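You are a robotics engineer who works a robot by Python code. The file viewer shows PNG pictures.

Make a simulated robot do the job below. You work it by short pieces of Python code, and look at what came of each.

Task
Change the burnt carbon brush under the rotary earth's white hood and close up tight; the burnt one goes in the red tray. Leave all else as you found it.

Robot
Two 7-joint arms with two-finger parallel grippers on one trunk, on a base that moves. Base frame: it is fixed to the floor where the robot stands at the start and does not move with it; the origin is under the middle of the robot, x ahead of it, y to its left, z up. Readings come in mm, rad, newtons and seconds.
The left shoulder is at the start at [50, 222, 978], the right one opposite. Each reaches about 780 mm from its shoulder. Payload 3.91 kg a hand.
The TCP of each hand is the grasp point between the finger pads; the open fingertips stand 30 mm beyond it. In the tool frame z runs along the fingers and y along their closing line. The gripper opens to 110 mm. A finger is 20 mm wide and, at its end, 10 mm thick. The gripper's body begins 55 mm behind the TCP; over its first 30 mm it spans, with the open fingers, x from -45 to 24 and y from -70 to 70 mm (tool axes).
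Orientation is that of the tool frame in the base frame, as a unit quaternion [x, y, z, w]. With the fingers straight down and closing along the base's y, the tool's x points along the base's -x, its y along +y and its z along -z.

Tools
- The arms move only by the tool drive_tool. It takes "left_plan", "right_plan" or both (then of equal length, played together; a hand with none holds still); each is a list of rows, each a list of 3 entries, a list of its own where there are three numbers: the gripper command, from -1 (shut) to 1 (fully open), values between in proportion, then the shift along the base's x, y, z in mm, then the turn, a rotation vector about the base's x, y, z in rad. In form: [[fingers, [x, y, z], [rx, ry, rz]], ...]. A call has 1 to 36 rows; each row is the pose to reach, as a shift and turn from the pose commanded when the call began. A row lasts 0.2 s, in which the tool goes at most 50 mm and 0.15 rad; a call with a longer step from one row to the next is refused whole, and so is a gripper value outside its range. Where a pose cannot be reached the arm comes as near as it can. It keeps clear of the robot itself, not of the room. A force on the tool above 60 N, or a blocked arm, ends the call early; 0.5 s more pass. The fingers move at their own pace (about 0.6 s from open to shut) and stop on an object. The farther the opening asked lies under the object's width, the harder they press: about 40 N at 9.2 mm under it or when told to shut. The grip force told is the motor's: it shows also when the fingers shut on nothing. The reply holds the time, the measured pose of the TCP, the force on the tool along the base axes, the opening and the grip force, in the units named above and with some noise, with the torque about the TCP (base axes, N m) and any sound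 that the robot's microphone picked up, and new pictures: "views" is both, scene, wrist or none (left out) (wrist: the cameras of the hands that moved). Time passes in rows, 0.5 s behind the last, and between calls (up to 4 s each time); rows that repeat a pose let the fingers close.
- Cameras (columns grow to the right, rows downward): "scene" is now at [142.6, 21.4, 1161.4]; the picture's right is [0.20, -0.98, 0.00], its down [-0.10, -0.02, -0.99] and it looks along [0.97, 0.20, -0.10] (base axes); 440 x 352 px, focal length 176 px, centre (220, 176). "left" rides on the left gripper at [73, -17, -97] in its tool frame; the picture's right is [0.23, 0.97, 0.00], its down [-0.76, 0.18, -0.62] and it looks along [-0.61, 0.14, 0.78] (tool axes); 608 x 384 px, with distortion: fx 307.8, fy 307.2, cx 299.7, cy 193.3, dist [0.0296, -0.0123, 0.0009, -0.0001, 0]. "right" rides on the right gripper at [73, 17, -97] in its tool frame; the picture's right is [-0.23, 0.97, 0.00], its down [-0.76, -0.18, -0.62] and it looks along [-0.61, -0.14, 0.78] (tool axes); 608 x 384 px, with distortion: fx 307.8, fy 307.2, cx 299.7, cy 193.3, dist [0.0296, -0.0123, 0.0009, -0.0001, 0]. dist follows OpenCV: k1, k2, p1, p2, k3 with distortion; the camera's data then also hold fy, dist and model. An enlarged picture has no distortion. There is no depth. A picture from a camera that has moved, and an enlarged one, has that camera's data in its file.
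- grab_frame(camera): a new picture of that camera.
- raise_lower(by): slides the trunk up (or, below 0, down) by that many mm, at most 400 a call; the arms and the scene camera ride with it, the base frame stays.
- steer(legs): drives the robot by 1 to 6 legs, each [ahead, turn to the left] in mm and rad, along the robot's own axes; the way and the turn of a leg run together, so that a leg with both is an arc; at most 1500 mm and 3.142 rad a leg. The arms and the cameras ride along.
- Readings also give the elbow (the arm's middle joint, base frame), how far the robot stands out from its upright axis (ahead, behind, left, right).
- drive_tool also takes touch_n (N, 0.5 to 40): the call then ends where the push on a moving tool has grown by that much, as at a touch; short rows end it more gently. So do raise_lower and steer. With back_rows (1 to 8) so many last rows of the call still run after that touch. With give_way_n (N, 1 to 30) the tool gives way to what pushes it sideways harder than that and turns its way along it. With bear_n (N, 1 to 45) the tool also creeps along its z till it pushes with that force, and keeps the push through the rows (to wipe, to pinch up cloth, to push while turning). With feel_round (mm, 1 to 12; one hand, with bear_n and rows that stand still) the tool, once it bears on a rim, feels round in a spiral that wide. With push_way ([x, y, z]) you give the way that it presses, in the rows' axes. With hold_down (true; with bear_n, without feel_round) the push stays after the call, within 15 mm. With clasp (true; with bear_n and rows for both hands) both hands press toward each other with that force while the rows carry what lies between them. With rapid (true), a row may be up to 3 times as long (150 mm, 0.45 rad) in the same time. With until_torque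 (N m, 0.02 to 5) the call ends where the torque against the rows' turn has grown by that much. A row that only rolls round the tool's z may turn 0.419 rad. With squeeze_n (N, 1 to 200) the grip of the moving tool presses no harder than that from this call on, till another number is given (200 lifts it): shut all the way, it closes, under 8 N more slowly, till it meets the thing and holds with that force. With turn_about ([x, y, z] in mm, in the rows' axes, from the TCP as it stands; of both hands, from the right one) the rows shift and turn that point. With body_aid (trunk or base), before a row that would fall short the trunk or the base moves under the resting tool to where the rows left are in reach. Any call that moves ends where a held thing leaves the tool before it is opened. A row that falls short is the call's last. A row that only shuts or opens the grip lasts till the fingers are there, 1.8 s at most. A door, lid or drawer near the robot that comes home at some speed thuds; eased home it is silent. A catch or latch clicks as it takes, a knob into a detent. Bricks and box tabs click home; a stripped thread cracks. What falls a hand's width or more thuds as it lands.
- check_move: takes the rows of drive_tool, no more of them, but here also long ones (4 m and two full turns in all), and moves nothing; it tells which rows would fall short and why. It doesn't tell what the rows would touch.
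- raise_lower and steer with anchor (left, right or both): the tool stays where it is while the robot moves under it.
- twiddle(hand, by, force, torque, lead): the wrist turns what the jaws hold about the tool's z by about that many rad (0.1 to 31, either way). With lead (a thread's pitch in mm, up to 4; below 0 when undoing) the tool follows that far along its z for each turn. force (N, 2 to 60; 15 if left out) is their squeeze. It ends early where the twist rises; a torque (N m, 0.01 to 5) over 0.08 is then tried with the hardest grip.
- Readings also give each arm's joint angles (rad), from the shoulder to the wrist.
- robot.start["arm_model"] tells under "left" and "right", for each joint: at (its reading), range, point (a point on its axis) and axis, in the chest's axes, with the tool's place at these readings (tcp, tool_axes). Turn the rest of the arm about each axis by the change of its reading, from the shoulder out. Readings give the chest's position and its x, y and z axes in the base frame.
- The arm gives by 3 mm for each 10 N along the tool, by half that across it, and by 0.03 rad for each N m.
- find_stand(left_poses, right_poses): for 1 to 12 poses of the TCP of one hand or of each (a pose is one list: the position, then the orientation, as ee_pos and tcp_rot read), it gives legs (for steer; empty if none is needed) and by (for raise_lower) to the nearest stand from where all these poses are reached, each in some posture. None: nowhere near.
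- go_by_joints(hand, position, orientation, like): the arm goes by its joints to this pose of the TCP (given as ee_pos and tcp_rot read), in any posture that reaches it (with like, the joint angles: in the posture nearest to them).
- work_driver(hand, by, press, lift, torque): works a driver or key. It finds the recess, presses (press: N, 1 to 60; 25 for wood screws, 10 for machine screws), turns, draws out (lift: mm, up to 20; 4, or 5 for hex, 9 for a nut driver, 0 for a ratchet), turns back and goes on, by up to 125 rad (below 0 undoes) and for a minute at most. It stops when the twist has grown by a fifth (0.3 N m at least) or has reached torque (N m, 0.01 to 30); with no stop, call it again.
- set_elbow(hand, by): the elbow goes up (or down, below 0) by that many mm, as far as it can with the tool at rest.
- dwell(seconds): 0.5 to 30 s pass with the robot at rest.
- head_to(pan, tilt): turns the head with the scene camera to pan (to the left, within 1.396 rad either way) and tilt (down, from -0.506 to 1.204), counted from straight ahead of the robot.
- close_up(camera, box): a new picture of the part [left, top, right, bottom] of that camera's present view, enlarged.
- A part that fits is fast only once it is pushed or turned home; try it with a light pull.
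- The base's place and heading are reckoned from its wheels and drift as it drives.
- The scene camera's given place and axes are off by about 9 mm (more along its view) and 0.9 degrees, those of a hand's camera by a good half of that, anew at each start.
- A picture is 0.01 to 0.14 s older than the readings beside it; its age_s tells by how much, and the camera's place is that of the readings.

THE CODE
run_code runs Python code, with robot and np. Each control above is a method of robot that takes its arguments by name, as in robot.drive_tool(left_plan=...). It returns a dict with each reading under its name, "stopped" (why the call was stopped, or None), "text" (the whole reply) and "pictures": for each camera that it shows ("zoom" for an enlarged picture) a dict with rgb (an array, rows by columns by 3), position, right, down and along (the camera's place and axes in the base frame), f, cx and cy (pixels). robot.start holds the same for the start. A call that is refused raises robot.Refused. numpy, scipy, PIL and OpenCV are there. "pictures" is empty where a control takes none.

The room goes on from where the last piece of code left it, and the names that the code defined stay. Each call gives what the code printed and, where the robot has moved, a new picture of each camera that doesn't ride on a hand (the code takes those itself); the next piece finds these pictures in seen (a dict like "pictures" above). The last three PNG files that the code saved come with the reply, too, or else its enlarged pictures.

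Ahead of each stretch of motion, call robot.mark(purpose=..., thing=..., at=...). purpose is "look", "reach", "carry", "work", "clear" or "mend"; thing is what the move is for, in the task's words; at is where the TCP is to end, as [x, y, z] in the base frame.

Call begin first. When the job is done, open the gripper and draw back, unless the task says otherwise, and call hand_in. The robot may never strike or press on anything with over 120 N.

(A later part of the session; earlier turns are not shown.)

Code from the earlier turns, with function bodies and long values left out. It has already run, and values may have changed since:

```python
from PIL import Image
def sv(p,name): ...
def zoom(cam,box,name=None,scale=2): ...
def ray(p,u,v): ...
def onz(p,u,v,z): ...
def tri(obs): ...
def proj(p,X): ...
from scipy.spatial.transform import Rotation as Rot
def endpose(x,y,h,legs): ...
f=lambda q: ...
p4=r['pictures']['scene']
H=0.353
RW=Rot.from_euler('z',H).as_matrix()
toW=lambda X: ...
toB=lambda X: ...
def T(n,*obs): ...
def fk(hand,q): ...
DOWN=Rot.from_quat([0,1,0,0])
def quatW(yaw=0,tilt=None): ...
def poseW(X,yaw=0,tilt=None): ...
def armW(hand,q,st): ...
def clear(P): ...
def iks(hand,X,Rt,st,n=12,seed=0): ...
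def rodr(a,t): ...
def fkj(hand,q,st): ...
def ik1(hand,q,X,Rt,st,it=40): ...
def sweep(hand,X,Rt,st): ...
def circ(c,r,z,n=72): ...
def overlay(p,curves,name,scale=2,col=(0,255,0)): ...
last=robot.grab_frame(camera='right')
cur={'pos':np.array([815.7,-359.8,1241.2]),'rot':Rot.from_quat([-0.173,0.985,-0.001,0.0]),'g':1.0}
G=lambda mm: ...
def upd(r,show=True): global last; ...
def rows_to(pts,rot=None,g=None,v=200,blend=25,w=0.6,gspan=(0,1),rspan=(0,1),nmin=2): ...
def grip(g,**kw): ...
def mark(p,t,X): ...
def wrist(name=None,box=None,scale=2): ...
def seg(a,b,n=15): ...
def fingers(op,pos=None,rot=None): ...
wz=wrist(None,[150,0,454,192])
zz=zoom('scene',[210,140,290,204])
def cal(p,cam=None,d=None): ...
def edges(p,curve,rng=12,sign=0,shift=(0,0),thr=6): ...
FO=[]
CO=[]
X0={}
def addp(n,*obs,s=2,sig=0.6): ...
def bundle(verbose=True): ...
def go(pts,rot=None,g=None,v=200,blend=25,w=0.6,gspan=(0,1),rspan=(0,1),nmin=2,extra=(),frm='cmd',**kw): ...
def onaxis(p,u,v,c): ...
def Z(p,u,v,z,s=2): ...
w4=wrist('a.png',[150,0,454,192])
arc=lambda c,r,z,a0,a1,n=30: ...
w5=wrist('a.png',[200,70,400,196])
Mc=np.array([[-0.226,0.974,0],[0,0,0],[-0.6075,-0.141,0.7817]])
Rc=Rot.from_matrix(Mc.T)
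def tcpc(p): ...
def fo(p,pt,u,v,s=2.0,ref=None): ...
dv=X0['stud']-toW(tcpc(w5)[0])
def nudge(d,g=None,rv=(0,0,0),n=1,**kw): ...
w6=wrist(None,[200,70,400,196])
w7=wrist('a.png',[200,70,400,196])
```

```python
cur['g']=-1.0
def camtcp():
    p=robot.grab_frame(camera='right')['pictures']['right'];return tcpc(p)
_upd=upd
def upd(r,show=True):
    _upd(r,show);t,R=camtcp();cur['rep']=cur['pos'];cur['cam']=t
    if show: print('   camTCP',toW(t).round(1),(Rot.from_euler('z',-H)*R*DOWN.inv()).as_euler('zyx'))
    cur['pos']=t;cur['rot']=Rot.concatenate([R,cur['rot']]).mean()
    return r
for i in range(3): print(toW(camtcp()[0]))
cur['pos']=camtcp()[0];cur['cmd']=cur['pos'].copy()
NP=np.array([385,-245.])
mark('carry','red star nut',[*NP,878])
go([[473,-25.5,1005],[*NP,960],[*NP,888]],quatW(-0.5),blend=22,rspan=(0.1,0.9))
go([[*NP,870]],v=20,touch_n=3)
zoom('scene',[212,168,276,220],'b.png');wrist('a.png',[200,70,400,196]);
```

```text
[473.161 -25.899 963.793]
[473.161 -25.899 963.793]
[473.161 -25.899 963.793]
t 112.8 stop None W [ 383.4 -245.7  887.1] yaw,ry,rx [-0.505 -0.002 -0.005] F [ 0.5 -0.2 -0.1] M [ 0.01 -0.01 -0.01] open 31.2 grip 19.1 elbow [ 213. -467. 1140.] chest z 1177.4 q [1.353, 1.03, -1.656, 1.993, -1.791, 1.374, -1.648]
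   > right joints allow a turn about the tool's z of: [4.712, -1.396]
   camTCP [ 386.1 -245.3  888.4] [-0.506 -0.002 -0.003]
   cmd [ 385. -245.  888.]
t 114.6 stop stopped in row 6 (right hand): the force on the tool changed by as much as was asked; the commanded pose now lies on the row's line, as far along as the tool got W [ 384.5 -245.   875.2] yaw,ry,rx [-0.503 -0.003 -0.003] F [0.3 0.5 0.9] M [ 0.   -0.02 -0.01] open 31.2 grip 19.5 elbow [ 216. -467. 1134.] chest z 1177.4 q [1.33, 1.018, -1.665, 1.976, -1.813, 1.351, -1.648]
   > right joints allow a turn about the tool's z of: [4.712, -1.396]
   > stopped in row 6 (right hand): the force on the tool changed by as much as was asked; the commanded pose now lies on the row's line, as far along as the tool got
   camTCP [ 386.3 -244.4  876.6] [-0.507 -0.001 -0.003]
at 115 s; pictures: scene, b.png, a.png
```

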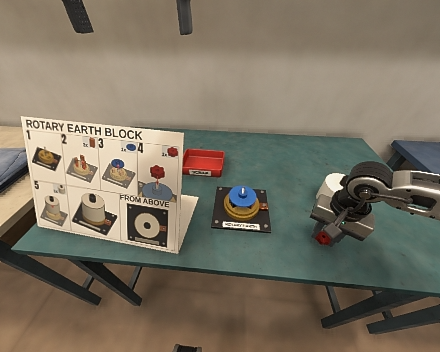

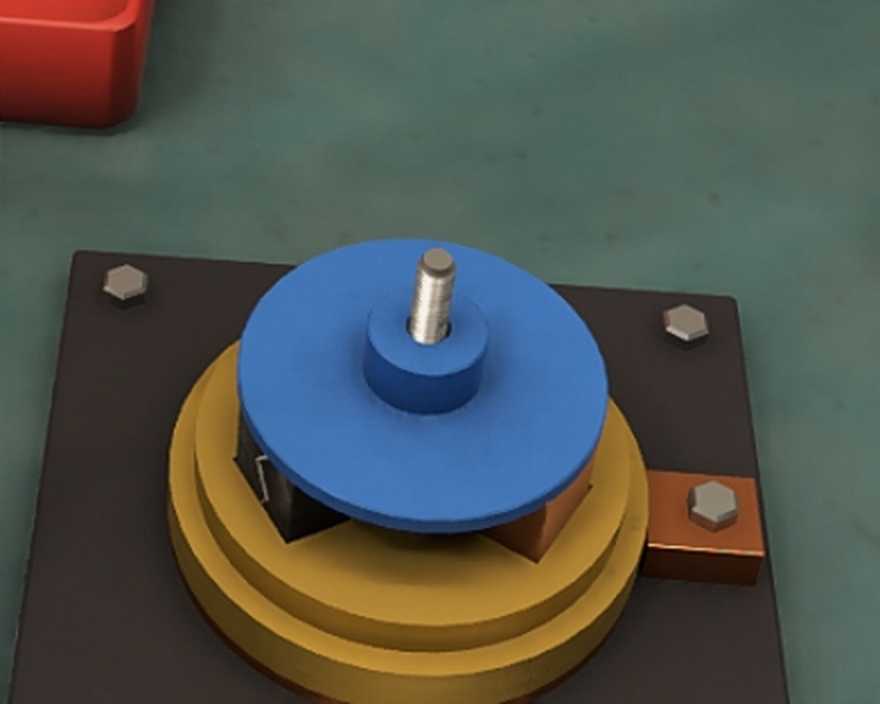

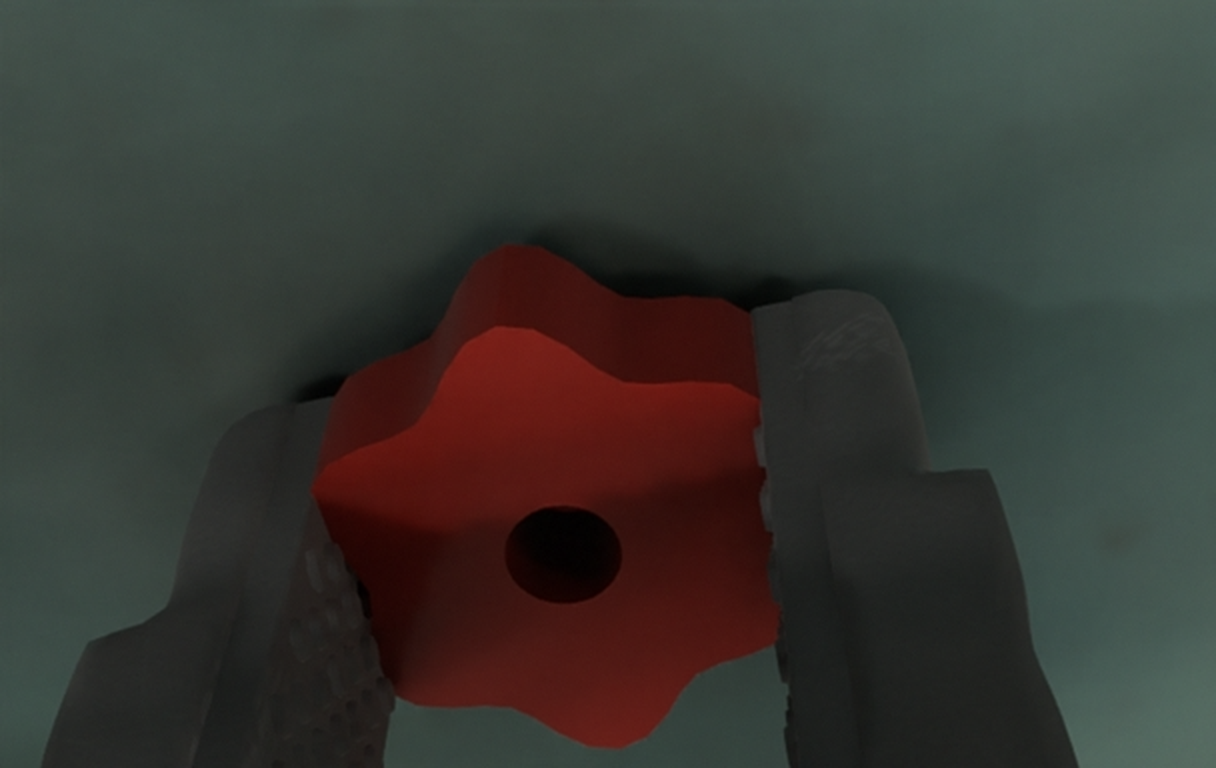

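```python
NUT_SET=(cur['pos'].copy(),cur['rot'])
mark('clear','red star nut',[*NP,930])
grip(G(46))
c=np.array([473.0,-24.9])
mark('reach','blue plate',[*c,935.7])
go([[386.3,-244.4,960],[*c,1003],[*c,950]],quatW(-0.5),G(40),blend=30,gspan=(0.3,0.8))
w8=wrist(None,[200,50,400,176]);overlay(cal(w8),fingers(last['right_opening'])+[circ(c,12.5,917),circ(c,12.5,903.7),circ(c,3,938.2),circ(c,39.3,903.7)],'a.png')
zoom('scene',[300,215,350,255],'b.png');
```

```text
t 115.1 stop None W [ 385.8 -244.4  874.8] yaw,ry,rx [-0.505 -0.003 -0.003] F [-0.   0.5 -0.1] M [ 0.01 -0.01 -0.02] open 46.6 grip 0.0 elbow [ 214. -468. 1134.] chest z 1177.4 q [1.328, 1.019, -1.665, 1.976, -1.813, 1.351, -1.651]
   > right_mean force: [-0.05, 0.31, 0.21]
   > right joints allow a turn about the tool's z of: [4.712, -1.396]
   camTCP [ 387.  -245.2  876.3] [-0.506 -0.001 -0.004]
t 118.0 stop None W [471.4 -24.1 949.1] yaw,ry,rx [-0.495  0.     0.004] F [0.8 0.1 0.1] M [ 0.   -0.02  0.  ] open 40.2 grip 0.0 elbow [ 339. -282. 1154.] chest z 1174.8 q [1.491, 0.258, -1.576, 1.421, -1.642, 1.531, -1.485]
   > right joints allow a turn about the tool's z of: [4.538, -1.396]
   camTCP [472.4 -23.4 951.1] [-0.497  0.003  0.003]
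   cmd [473.  -24.9 950. ]
at 118 s; pictures: scene, a.png, b.png
```

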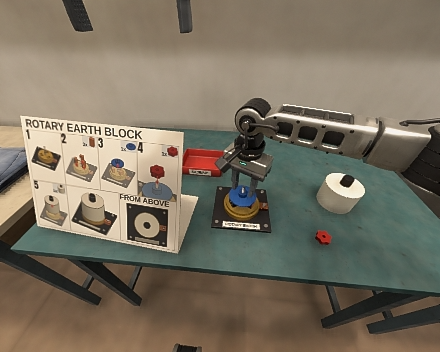

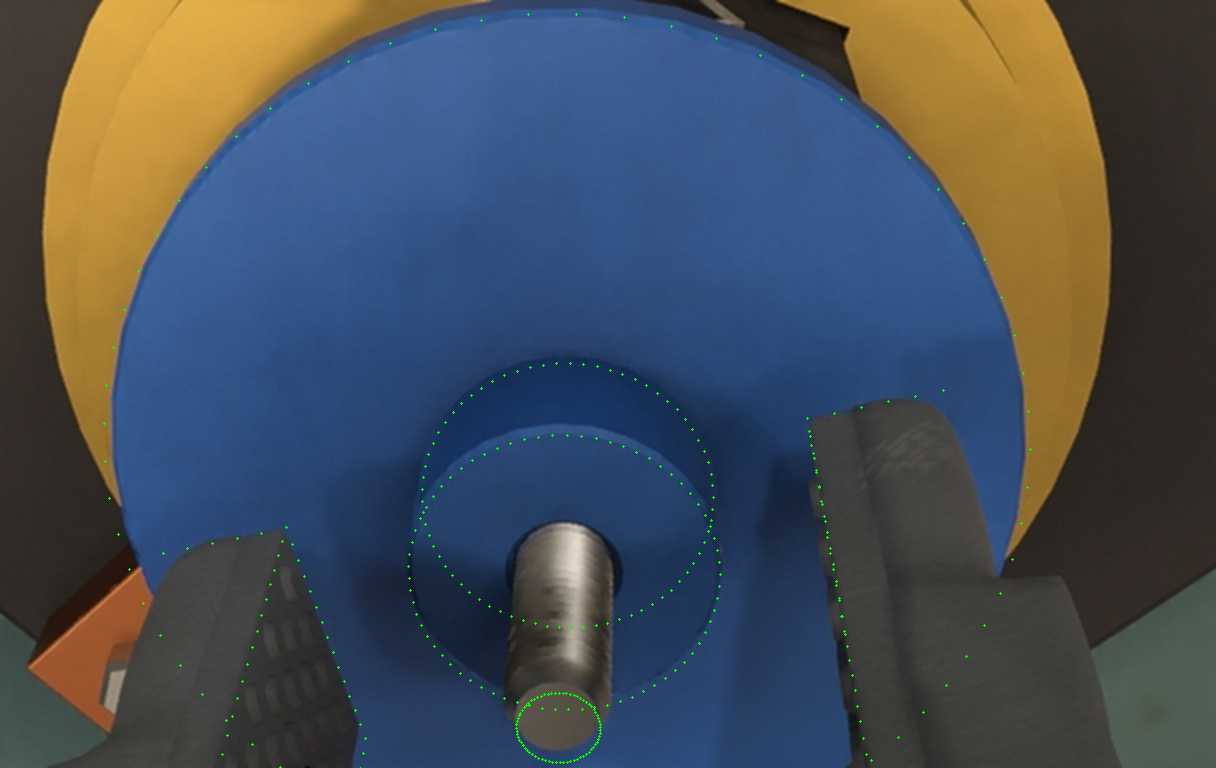

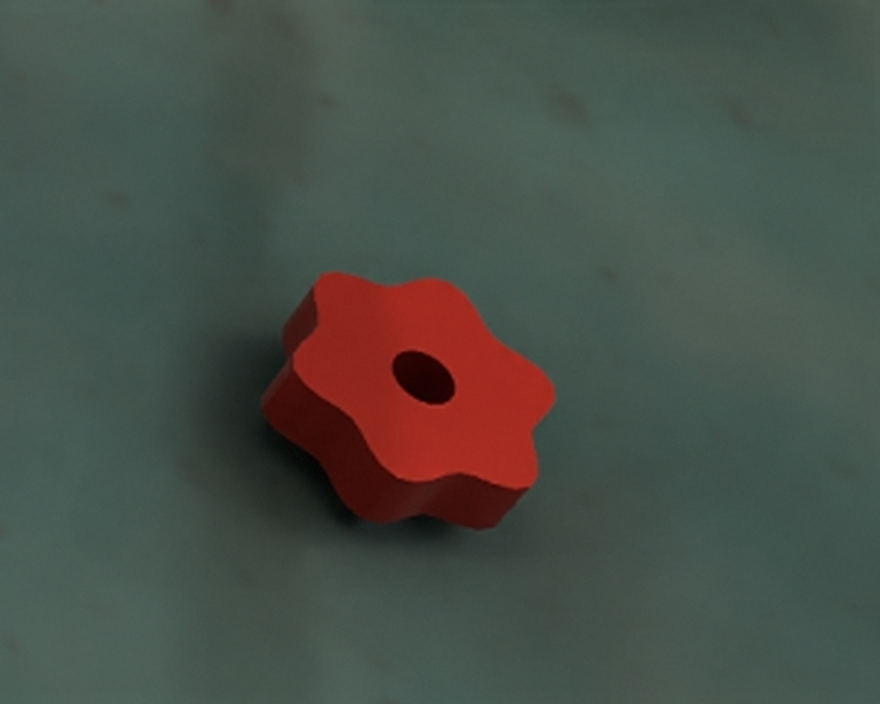

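```python
go([[472.7,-25.0,935.2]],quatW(-0.5),G(34),v=60)
grip(-1,squeeze_n=25)
PL_G=(cur['pos'].copy(),cur['rot']);w9=wrist(None,[200,70,400,196])
PP=np.array([490,-178.])
mark('carry','blue plate',[*PP,880])
P=toW(cur['pos'])
r=go([P+[0,0,10]],v=25,touch_n=12)
if r['stopped'] is None:
    go([P+[0,0,70],[*PP,975],[*PP,889]],quatW(-0.5),blend=22,v=160)
    go([[*PP,870]],v=20,touch_n=3)
s8=zoom('scene',[212,178,276,230],'b.png');w10=wrist('a.png',[200,70,400,196])
```

```text
t 118.7 stop None W [473.1 -26.1 935.4] yaw,ry,rx [-0.495  0.001 -0.006] F [-0.5 -0.5  0.3] M [-0.02  0.01 -0.02] open 34.3 grip 0.1 elbow [ 341. -281. 1145.] chest z 1174.7 q [1.468, 0.253, -1.595, 1.41, -1.663, 1.511, -1.487]
   > right joints allow a turn about the tool's z of: [4.538, -1.396]
   camTCP [473.9 -24.  935.9] [-0.495  0.001 -0.005]
   cmd [472.7 -25.  935.2]
t 119.4 stop None W [473.2 -26.1 935.3] yaw,ry,rx [-0.503 -0.001 -0.007] F [ 0.6  0.1 -0.7] M [ 0.05 -0.02  0.01] open 25.7 grip 24.2 elbow [ 341. -281. 1145.] chest z 1174.7 q [1.468, 0.253, -1.595, 1.41, -1.663, 1.511, -1.48]
   > right_mean force: [-0.03, 0.13, 0.34]
   > right joints allow a turn about the tool's z of: [4.538, -1.396]
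   camTCP [473.9 -24.8 936.2] [-0.505  0.001 -0.005]
t 120.4 stop None W [472.  -26.5 944.2] yaw,ry,rx [-0.503 -0.001 -0.007] F [ 0.  -0.5 -3. ] M [-0.04 -0.    0.01] open 25.7 grip 23.9 elbow [ 337. -278. 1147.] chest z 1174.7 q [1.484, 0.253, -1.585, 1.415, -1.651, 1.529, -1.477]
   > right joints allow a turn about the tool's z of: [4.712, -1.396]
   camTCP [473.3 -24.4 946. ] [-0.504  0.001 -0.007]
   cmd [473.9 -24.8 946.2]
t 123.1 stop None W [ 487.7 -178.5  886.9] yaw,ry,rx [-0.503 -0.003  0.003] F [-1.3  0.6 -2.4] M [-0.01  0.04 -0.05] open 25.7 grip 24.2 elbow [ 293. -385. 1125.] chest z 1174.7 q [1.368, 0.639, -1.597, 1.51, -1.724, 1.412, -1.756]
   > right joints allow a turn about the tool's z of: [4.712, -1.222]
   camTCP [ 490.  -178.1  888.4] [-0.505 -0.     0.002]
   cmd [ 490. -178.  889.]
t 124.8 stop stopped in row 6 (right hand): the force on the tool changed by as much as was asked; the commanded pose now lies on the row's line, as far along as the tool got W [ 487.3 -178.   878.2] yaw,ry,rx [-0.495 -0.003  0.001] F [ 0.2 -0.4 -2. ] M [-0.02  0.02  0.02] open 25.7 grip 23.6 elbow [ 292. -384. 1118.] chest z 1174.7 q [1.351, 0.635, -1.604, 1.499, -1.735, 1.393, -1.768]
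   > right joints allow a turn about the tool's z of: [4.887, -1.222]
   > stopped in row 6 (right hand): the force on the tool changed by as much as was asked; the commanded pose now lies on the row's line, as far along as the tool got
   camTCP [ 489.5 -178.4  877.8] [-0.496 -0.002  0.005]
at 125 s; pictures: scene, b.png, a.png
```

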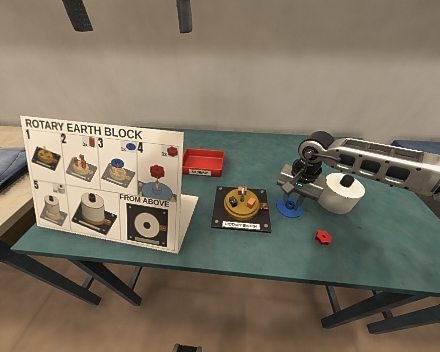

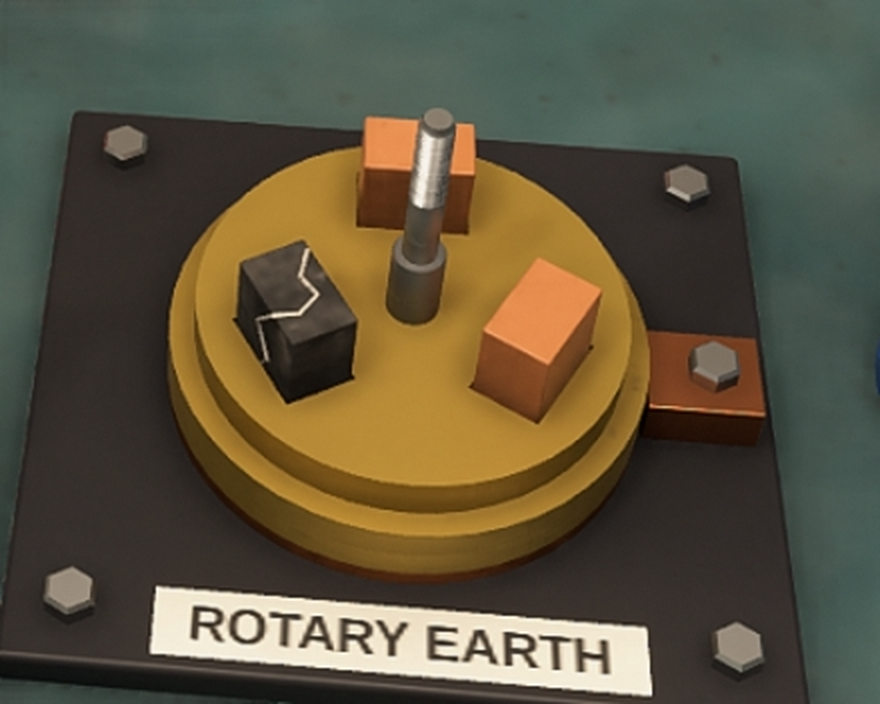

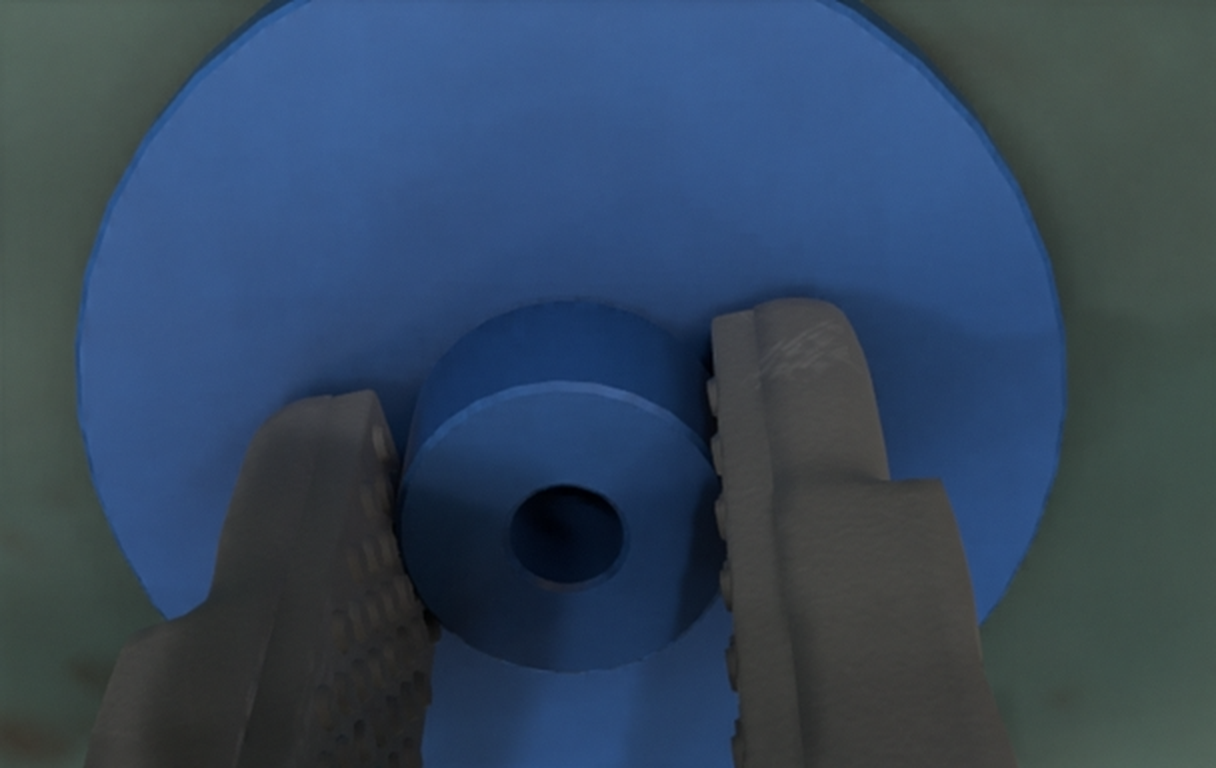

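```python
PL_SET=(cur['pos'].copy(),cur['rot'])
def rect(p,px,z):
    Q=np.array([Z(p,u,v,z) for u,v in px]);m=Q.mean(0);a=(Q[1]-Q[0]+Q[2]-Q[3])/2;b=(Q[2]-Q[1]+Q[3]-Q[0])/2
    print('c',m,'sides',np.linalg.norm(a).round(2),np.linalg.norm(b).round(2),'ang',np.degrees(np.arctan2(a[1],a[0])).round(1),np.degrees(np.arctan2(b[1],b[0])).round(1));return m
ms=[rect(s8,q,898.5) for q in ([(240,262),(303,240),(356,320),(291,344)],[(540,259),(602,290),(546,363),(483,331)],[(366,117),(475,123),(475,173),(363,167)])]
cc=np.mean(ms,0);print(cc,[ (np.linalg.norm((m-cc)[:2]),np.degrees(np.arctan2(*(m-cc)[1::-1]))) for m in ms]);print(Z(s8,437,121,938))
for z in (876,878,880): print(Z(s8,288,404,z),Z(s8,355,377,z),Z(s8,233,318,z))
zoom('scene',[222,182,262,214],'a.png');
```

```text
c [458.565   0.748 898.5  ] sides 15.12 23.91 ang -60.5 -150.8
c [458.074 -50.446 898.5  ] sides 14.57 24.01 ang -119.8 148.6
c [502.958 -24.95  898.5  ] sides 24.53 15.3 ang -89.0 178.6
[473.199 -24.883 898.5  ] [(np.float64(29.514251927112326), np.float64(119.72510151407883)), (np.float64(29.702948314778023), np.float64(-120.61131468009341)), (np.float64(29.759477094253846), np.float64(-0.12901585761907475))]
[472.531 -24.94  938.   ]
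[446.111   1.088 876.   ] [454.572 -12.973 876.   ] [468.276  14.019 876.   ]
[444.6    1.13 878.  ] [453.02  -12.863 878.   ] [466.657  13.998 878.   ]
[443.09    1.172 880.   ] [451.468 -12.753 880.   ] [465.039  13.977 880.   ]
at 125 s; pictures: a.png
```

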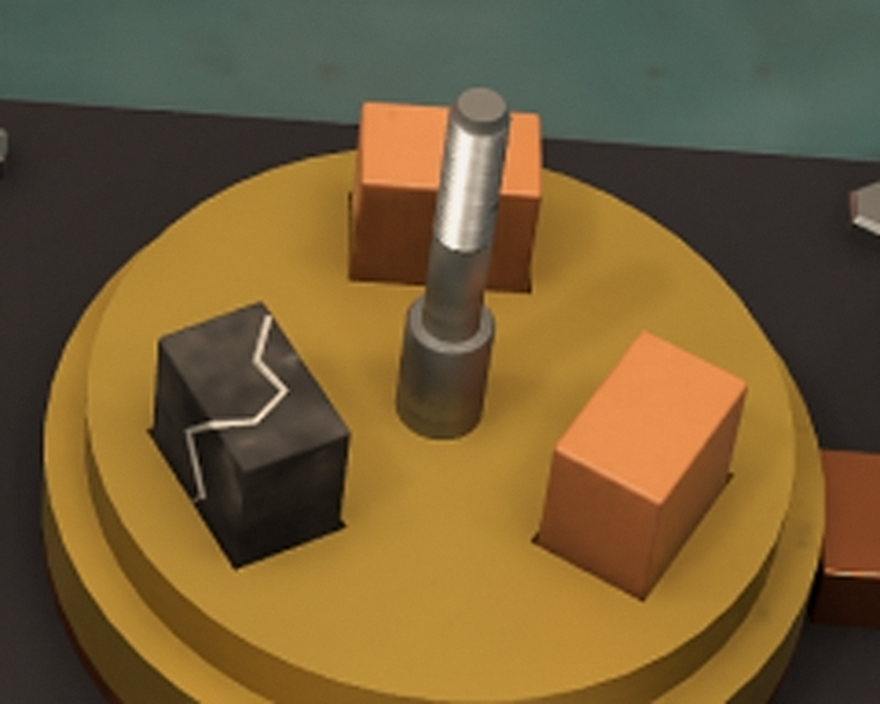

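```python
o,d=ray(cal(p4),208,127);o=toW(o);d=d@RW
for x in (475,490,505): print(o+d*(x-o[0])/d[0]-[470,-25,991])
for st in [(100,170,1.04,1240),(90,200,1.15,1240),(110,130,0.87,1240),(100,170,1.04,1178)]:
    print(st)
    for X,yaw in [([650,460,880],1.0),([650,460,880],0),([650,460,1000],1.0),([665,125,900],0),([560,130,1150],0)]:
        o=sweep('right',X,(Rot.from_euler('z',yaw)*DOWN).as_matrix(),st)
        o2=sorted(o,key=lambda e:abs(e[2][2]+1.6))
        print('  ',X,yaw,[(round(a),b.round().tolist()) for a,b,c_ in (o[:1]+o2[:1]+o[-1:])],o2[0][2] if o else '')
```

```text
[  5.     91.212 121.816]
[ 20.     93.705 113.985]
[ 35.     96.198 106.155]
(100, 170, 1.04, 1240)
   [650, 460, 880] 1.0 [(141, [578.0, 245.0, 1249.0]), (92, [590.0, 194.0, 1164.0]), (4, [522.0, 202.0, 1049.0])] [ 1.239  0.75  -1.589  1.111 -1.684  1.245 -2.72 ]
   [650, 460, 880] 0 [(141, [578.0, 245.0, 1249.0]), (92, [590.0, 194.0, 1164.0]), (3, [487.0, 225.0, 1029.0])] [ 1.238  0.75  -1.587  1.111 -1.686  1.246 -1.72 ]
   [650, 460, 1000] 1.0 [(172, [582.0, 212.0, 1321.0]), (126, [605.0, 177.0, 1220.0]), (28, [545.0, 213.0, 1084.0])] [ 1.479  0.847 -1.591  1.287 -1.604  1.468 -2.66 ]
   [665, 125, 900] 0 [(185, [587.0, 76.0, 1364.0]), (175, [554.0, -78.0, 1263.0]), (115, [440.0, -34.0, 1004.0])] [ 0.969  1.775 -1.611  1.871 -1.65   0.934 -1.983]
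   [560, 130, 1150] 0 [(198, [460.0, -141.0, 1341.0]), (178, [508.0, -128.0, 1221.0]), (178, [508.0, -128.0, 1221.0])] [ 1.813  1.984 -1.312  2.344 -1.292  1.979 -1.697]
(90, 200, 1.15, 1240)
   [650, 460, 880] 1.0 [(146, [596.0, 249.0, 1260.0]), (101, [602.0, 196.0, 1177.0]), (5, [528.0, 201.0, 1038.0])] [ 1.185  1.04  -1.575  1.332 -1.686  1.199 -2.678]
   [650, 460, 880] 0 [(146, [596.0, 249.0, 1259.0]), (100, [602.0, 196.0, 1176.0]), (3, [481.0, 235.0, 1007.0])] [ 1.182  1.04  -1.57   1.332 -1.688  1.201 -1.678]
   [650, 460, 1000] 1.0 [(169, [599.0, 204.0, 1312.0]), (130, [611.0, 177.0, 1228.0]), (36, [563.0, 206.0, 1085.0])] [ 1.494  1.143 -1.629  1.492 -1.592  1.44  -2.64 ]
   [665, 125, 900] 0 [(187, [580.0, 111.0, 1365.0]), (175, [547.0, -16.0, 1312.0]), (108, [429.0, -34.0, 1040.0])] [ 0.695  1.96  -1.593  1.854 -1.447  0.681 -2.161]
   [560, 130, 1150] 0 [(202, [396.0, -107.0, 1356.0]), (171, [452.0, -108.0, 1219.0]), (171, [452.0, -108.0, 1219.0])] [ 1.725  2.302 -1.204  2.332 -1.301  1.987 -1.924]
(110, 130, 0.87, 1240)
   [650, 460, 880] 1.0 [(93, [524.0, 227.0, 1185.0]), (70, [528.0, 213.0, 1155.0]), (48, [519.0, 210.0, 1131.0])] [ 1.283  0.214 -1.617  0.514 -1.618  1.273 -2.958]
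   [650, 460, 880] 0 [(95, [519.0, 235.0, 1195.0]), (70, [528.0, 213.0, 1155.0]), (12, [489.0, 223.0, 1104.0])] [ 1.28   0.214 -1.605  0.514 -1.629  1.276 -1.958]
   [650, 460, 1000] 1.0 [(167, [535.0, 216.0, 1293.0]), (121, [562.0, 186.0, 1216.0]), (52, [523.0, 207.0, 1133.0])] [ 1.487  0.362 -1.588  0.818 -1.596  1.483 -2.814]
   [665, 125, 900] 0 [(193, [584.0, -97.0, 1256.0]), (190, [572.0, -119.0, 1213.0]), (147, [463.0, -59.0, 997.0])] [ 1.137  1.424 -1.598  1.796 -1.746  1.142 -1.86 ]
   [560, 130, 1150] 0 [(215, [553.0, -149.0, 1265.0]), (212, [557.0, -145.0, 1252.0]), (204, [565.0, -133.0, 1220.0])] [ 2.007  1.536 -1.613  2.256 -1.302  1.862 -1.512]
(100, 170, 1.04, 1178)
   [650, 460, 880] 1.0 [(101, [581.0, 230.0, 1230.0]), (53, [600.0, 183.0, 1136.0]), (1, [574.0, 182.0, 1050.0])] [ 1.383  0.813 -1.63   1.227 -1.628  1.344 -2.677]
   [650, 460, 880] 0 [(102, [580.0, 231.0, 1231.0]), (49, [600.0, 182.0, 1130.0]), (2, [575.0, 182.0, 1052.0])] [ 1.349  0.815 -1.571  1.228 -1.661  1.368 -1.679]
   [650, 460, 1000] 1.0 [(126, [573.0, 201.0, 1292.0]), (80, [606.0, 175.0, 1189.0]), (17, [579.0, 204.0, 1078.0])] [ 1.629  0.855 -1.626  1.301 -1.531  1.571 -2.656]
   [665, 125, 900] 0 [(146, [557.0, 68.0, 1352.0]), (138, [532.0, -105.0, 1204.0]), (109, [474.0, -63.0, 984.0])] [ 1.203  1.884 -1.609  1.958 -1.614  1.169 -2.021]
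   [560, 130, 1150] 0 [(162, [432.0, -129.0, 1330.0]), (146, [509.0, -125.0, 1214.0]), (146, [509.0, -125.0, 1214.0])] [ 1.359  1.968 -0.753  2.231 -1.092  1.992 -1.7  ]
at 125 s; pictures: none, as the robot has not moved
```

```python
mark('clear','blue plate',[*PP,930])
grip(G(40))
BP=np.array([458.1,0.8]);YB=np.radians(-60.3)
mark('reach','burnt carbon brush',[*BP,912])
go([[489.5,-178.4,990],[*BP,1000],[*BP,945]],quatW(YB),G(38),blend=25,gspan=(0.3,0.8),rspan=(0.1,0.75))
w11=wrist(None,[200,30,400,156])
def boxc(cx,ang,a,b,z):
    e=np.array([np.cos(ang),np.sin(ang),0]);f=np.array([-e[1],e[0],0]);m=np.array([cx[0],cx[1],z]);Q=[m+e*a/2*i+f*b/2*j for i,j in [(1,1),(1,-1),(-1,-1),(-1,1),(1,1)]]
    return [seg(Q[i],Q[i+1]) for i in range(4)]
overlay(cal(w11),fingers(last['right_opening'])+boxc(BP,YB,15.5,24.5,899)+boxc(BP,YB,16.5,25.5,878.5)+[circ(c,3,938)],'a.png')
```

```text
t 125.3 stop None W [ 487.6 -178.1  878.3] yaw,ry,rx [-0.495 -0.003  0.003] F [-0.  -0.4 -0.7] M [ 0.01 -0.    0.01] open 40.4 grip 0.1 elbow [ 292. -384. 1118.] chest z 1174.8 q [1.351, 0.634, -1.604, 1.497, -1.735, 1.393, -1.77]
   > right_mean force: [-0.1, -0.02, -0.94]
   > right joints allow a turn about the tool's z of: [4.887, -1.222]
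   camTCP [ 489.8 -178.6  878. ] [-0.496 -0.002  0.005]
t 128.1 stop None W [456.    1.7 943.9] yaw,ry,rx [-1.049  0.003 -0.003] F [-0.4 -0.2  0.5] M [-0.01  0.    0.01] open 37.6 grip 0.0 elbow [ 343. -263. 1144.] chest z 1174.8 q [1.459, 0.195, -1.557, 1.424, -1.679, 1.55, -0.864]
   > right joints allow a turn about the tool's z of: [3.84, -2.094]
   camTCP [458.6   1.6 945.2] [-1.05   0.002 -0.004]
   cmd [458.1   0.8 945. ]
at 128 s; pictures: scene, a.png
```

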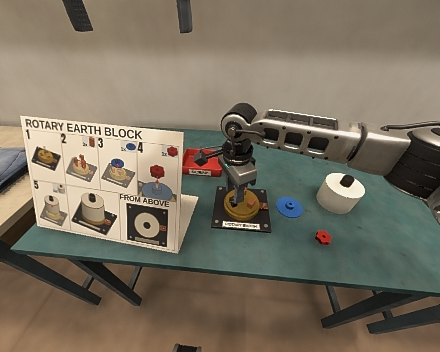

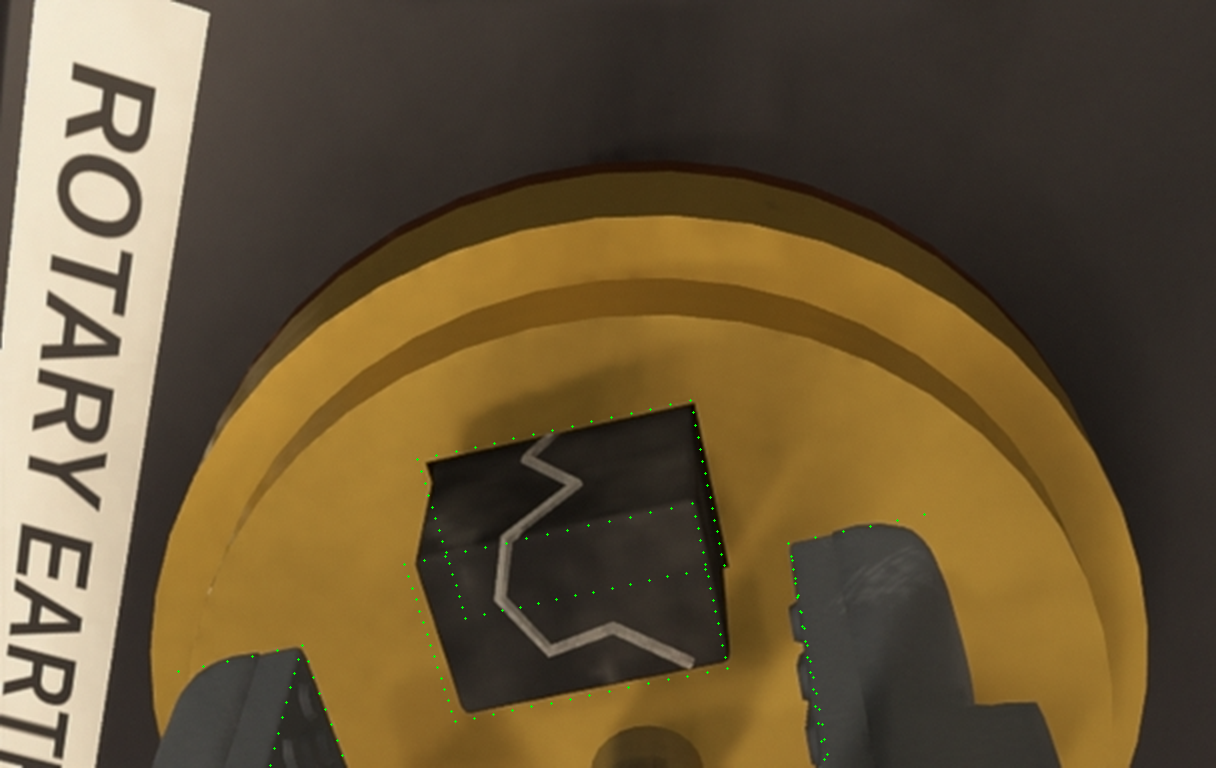

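```python
BP=np.array([458.3,1.2])
go([[*BP,912.5]],quatW(YB),G(34),v=80)
grip(-1,squeeze_n=20)
BR_G=(cur['pos'].copy(),cur['rot']);w12=wrist('a.png',[200,70,400,196])
mark('carry','burnt carbon brush',[665,125,900])
P=toW(cur['pos'])
r=go([P+[0,0,12]],v=25,touch_n=12)
if r['stopped'] is None:
    go([P+[0,0,88],[545,0,1000]],quatW(YB),blend=22,v=160)
s9=zoom('scene',[212,178,276,230],'b.png');w13=wrist('c.png')
```

```text
t 129.0 stop None W [456.2  -0.1 912.4] yaw,ry,rx [-1.057  0.002  0.004] F [-0.   0.4  0.2] M [ 0.01 -0.01 -0.02] open 34.3 grip 0.1 elbow [ 337. -261. 1125.] chest z 1174.8 q [1.405, 0.194, -1.588, 1.405, -1.721, 1.491, -0.867]
   > right joints allow a turn about the tool's z of: [4.189, -2.094]
   camTCP [458.6   0.4 912.8] [-1.059  0.003  0.005]
   cmd [458.3   1.2 912.5]
t 129.8 stop None W [455.8  -0.4 912.5] yaw,ry,rx [-1.058 -0.005  0.003] F [-0.1  0.4 -0.1] M [-0.02  0.03  0.01] open 24.6 grip 18.3 elbow [ 341. -263. 1127.] chest z 1174.7 q [1.405, 0.197, -1.59, 1.415, -1.726, 1.487, -0.86]
   > right_mean force: [-0.05, 0.07, -0.41]
   > right joints allow a turn about the tool's z of: [4.189, -2.094]
   camTCP [458.4   1.3 913.2] [-1.061 -0.005  0.007]
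t 130.9 stop None W [456.3   1.3 925.5] yaw,ry,rx [-1.058 -0.005  0.003] F [-0.3  1.   0. ] M [ 0.02 -0.02  0.  ] open 24.4 grip 17.8 elbow [ 337. -268. 1133.] chest z 1174.7 q [1.426, 0.201, -1.576, 1.428, -1.71, 1.508, -0.855]
   > right joints allow a turn about the tool's z of: [3.84, -2.094]
   camTCP [457.9   1.5 924.6] [-1.059 -0.005  0.006]
   cmd [458.4   1.3 925.2]
t 132.8 stop None W [ 544.4    0.2 1000.8] yaw,ry,rx [-1.051  0.003 -0.   ] F [ 0.2 -0.7 -1.1] M [ 0.01  0.03 -0.01] open 24.4 grip 17.8 elbow [ 343. -210. 1177.] chest z 1174.7 q [1.569, 0.012, -1.503, 0.892, -1.613, 1.625, -1.213]
   > right joints allow a turn about the tool's z of: [4.189, -1.745]
   camTCP [ 545.8    1.2 1001.1] [-1.051  0.003  0.003]
   cmd [ 545.    0. 1000.]
at 133 s; pictures: scene, a.png, b.png, c.png
```

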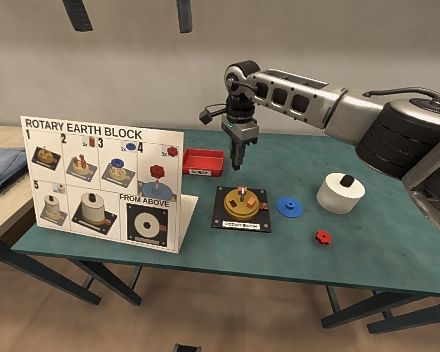

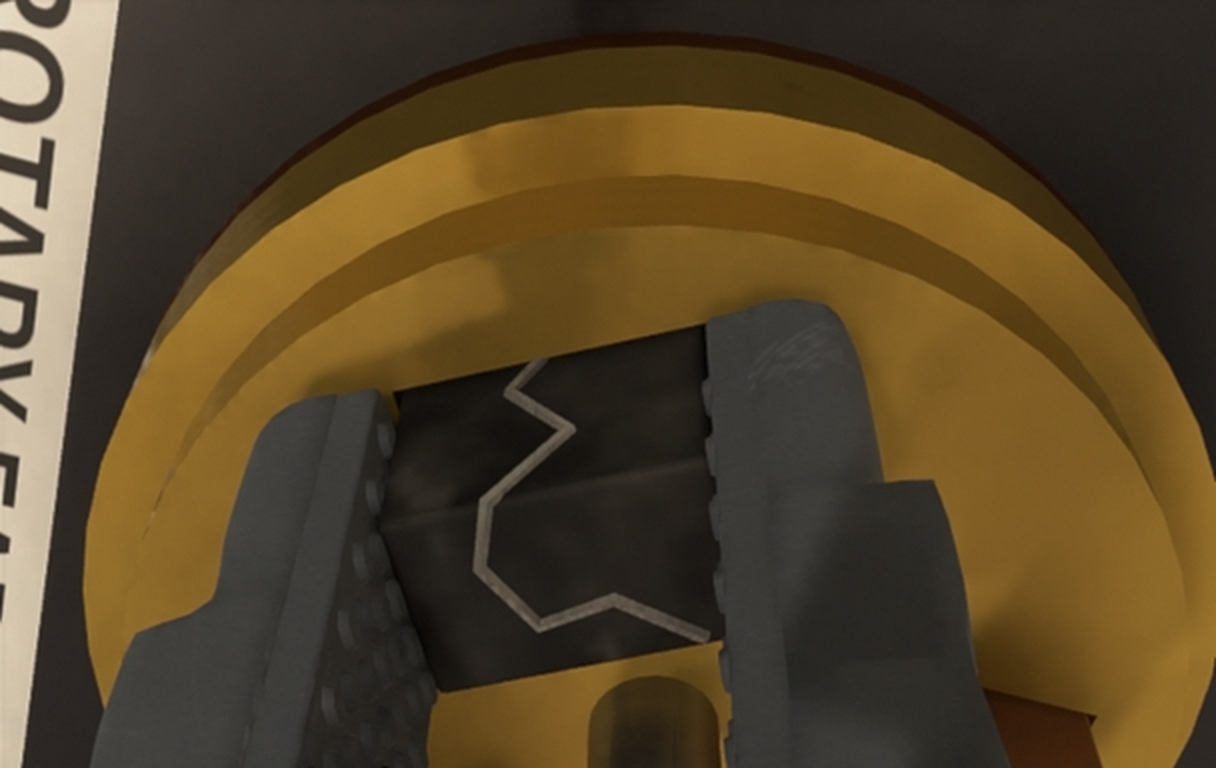

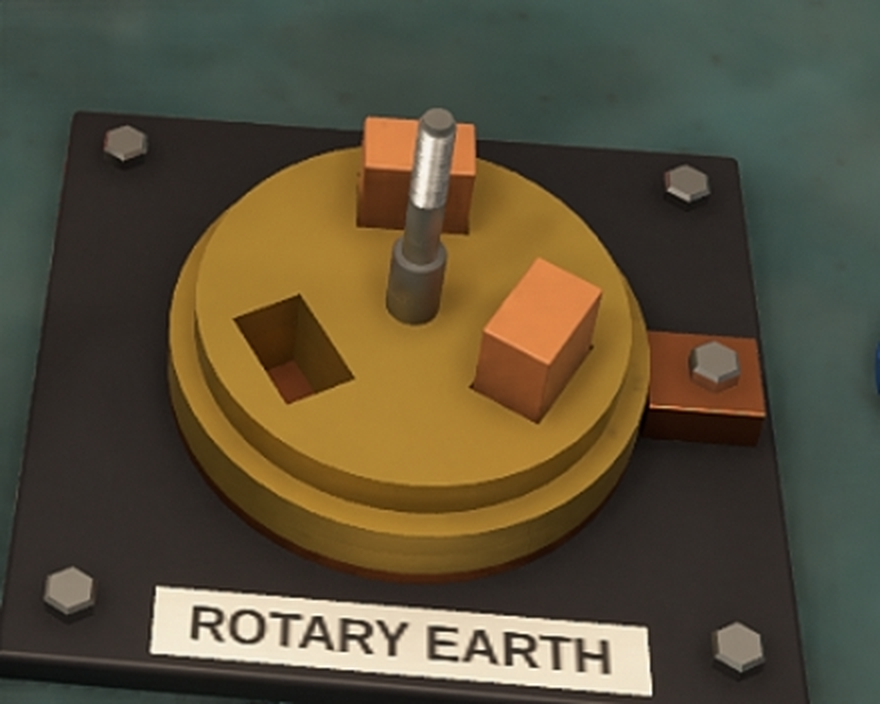

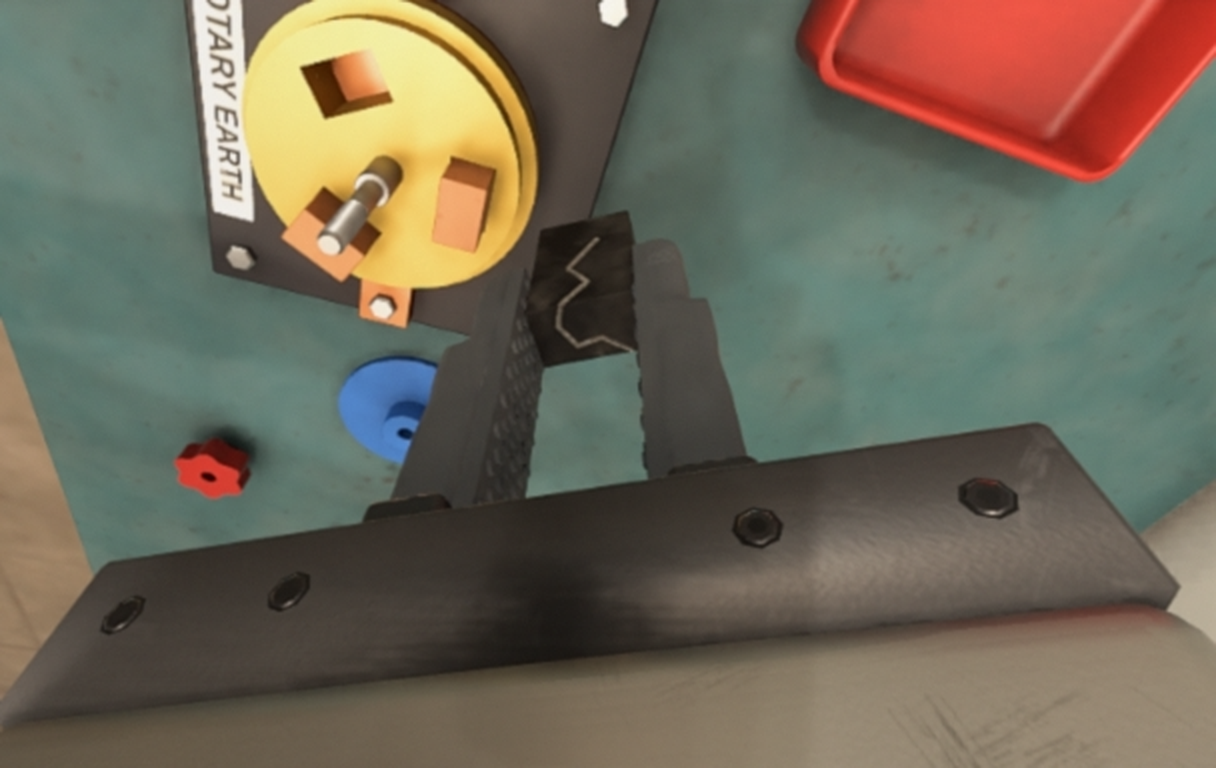

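```python
POCK=rect(s9,[(233,318),(300,294),(355,378),(288,405)],878.5)
mark('carry','burnt carbon brush',[665,125,900])
upd(robot.raise_lower(by=60))
r=upd(robot.steer(legs=[[0,1.04]],anchor='right'));print(r['robot x, y, heading'],r['stands out'])
r=robot.head_to(pan=-0.9,tilt=0.95);p5=r['pictures']['scene']
Image.fromarray(p5['rgb']).resize((1320,1056),Image.LANCZOS).save('a.png')
```

```text
c [459.305   0.494 878.5  ] sides 16.39 25.51 ang -59.8 -150.2
t 134.1 stop None W [ 545.2   -0.1 1059. ] yaw,ry,rx [-1.051  0.006 -0.   ] F [-0.4  0.4 -0.5] M [-0.02 -0.   -0.03] open 24.4 grip 17.6 elbow [ 343. -205. 1235.] chest z 1236.2 q [1.573, 0.012, -1.513, 0.888, -1.602, 1.62, -1.216]
   camTCP [ 545.4    0.3 1060.1] [-1.054  0.004  0.001]
t 142.8 stop None W [ 544.3   -5.6 1060.3] yaw,ry,rx [-1.06   0.005 -0.003] F [-0.6  1.  -1.8] M [0.01 0.01 0.03] open 24.4 grip 17.6 elbow [ 434. -272. 1243.] chest z 1235.6 q [1.524, 1.822, -1.484, 2.047, -1.536, 1.604, -0.831]
   camTCP [ 547.2   -4.7 1061.2] [-1.059  0.006 -0.001]
[418.8, -322.6, 1.376] [426.0, 293.0, 414.0, 569.0]
at 145 s; pictures: scene, a.png
```

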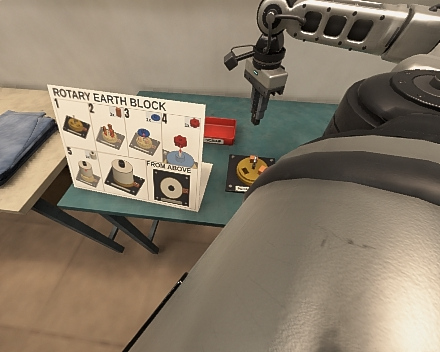

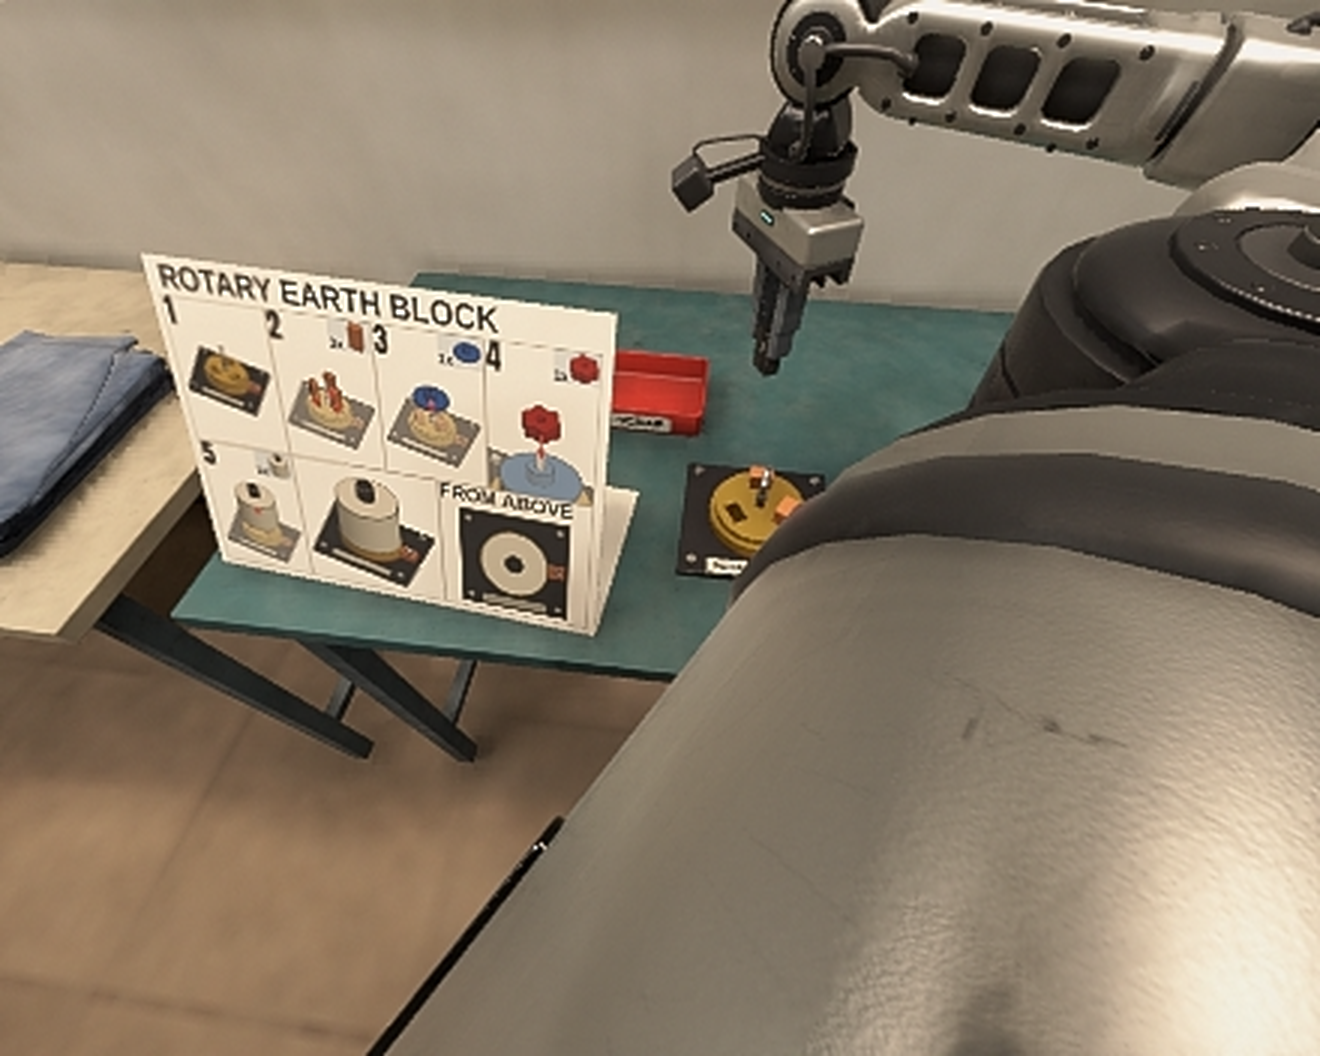

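```python
print(Z(p5,691,558,857,3),Z(p5,698,470,857,3),Z(p5,560,820,841,3),Z(p5,680,680,841,3),Z(p5,384,1055,841,3))
r=upd(robot.steer(legs=[[195,0]]));print(toW([*r['robot x, y, heading'][:2],0]),r['robot x, y, heading'][2]-H)
cur['cmd']=cur['pos'].copy()
w14=wrist('a.png')
pl2=robot.grab_frame(camera='left')['pictures']['left'];sv(pl2,'b.png')
```

```text
[407.059  48.083 857.   ] [532.954  50.519 857.   ] [151.608 132.573 841.   ] [279.681  46.74  841.   ] [  2.834 216.885 841.   ]
t 150.5 stop stopped in leg 1: the robot was blocked (the scanner: something stands in the base's way); the commanded pose is now the measured one W [ 641.3  153.7 1060.2] yaw,ry,rx [-1.06   0.005 -0.003] F [ 0.4  0.5 -0.9] M [ 0.01 -0.   -0.01] open 24.4 grip 17.3 elbow [ 532. -116. 1242.] chest z 1235.8 q [1.524, 1.82, -1.484, 2.047, -1.536, 1.604, -0.831]
   > stops so far: 1
   > stopped in leg 1: the robot was blocked (the scanner: something stands in the base's way); the commanded pose is now the measured one
   camTCP [ 641.7  155.  1060.5] [-1.059  0.007 -0.   ]
[ 92.784 155.512   0.   ] 1.026
at 150 s; pictures: scene, a.png, b.png
```

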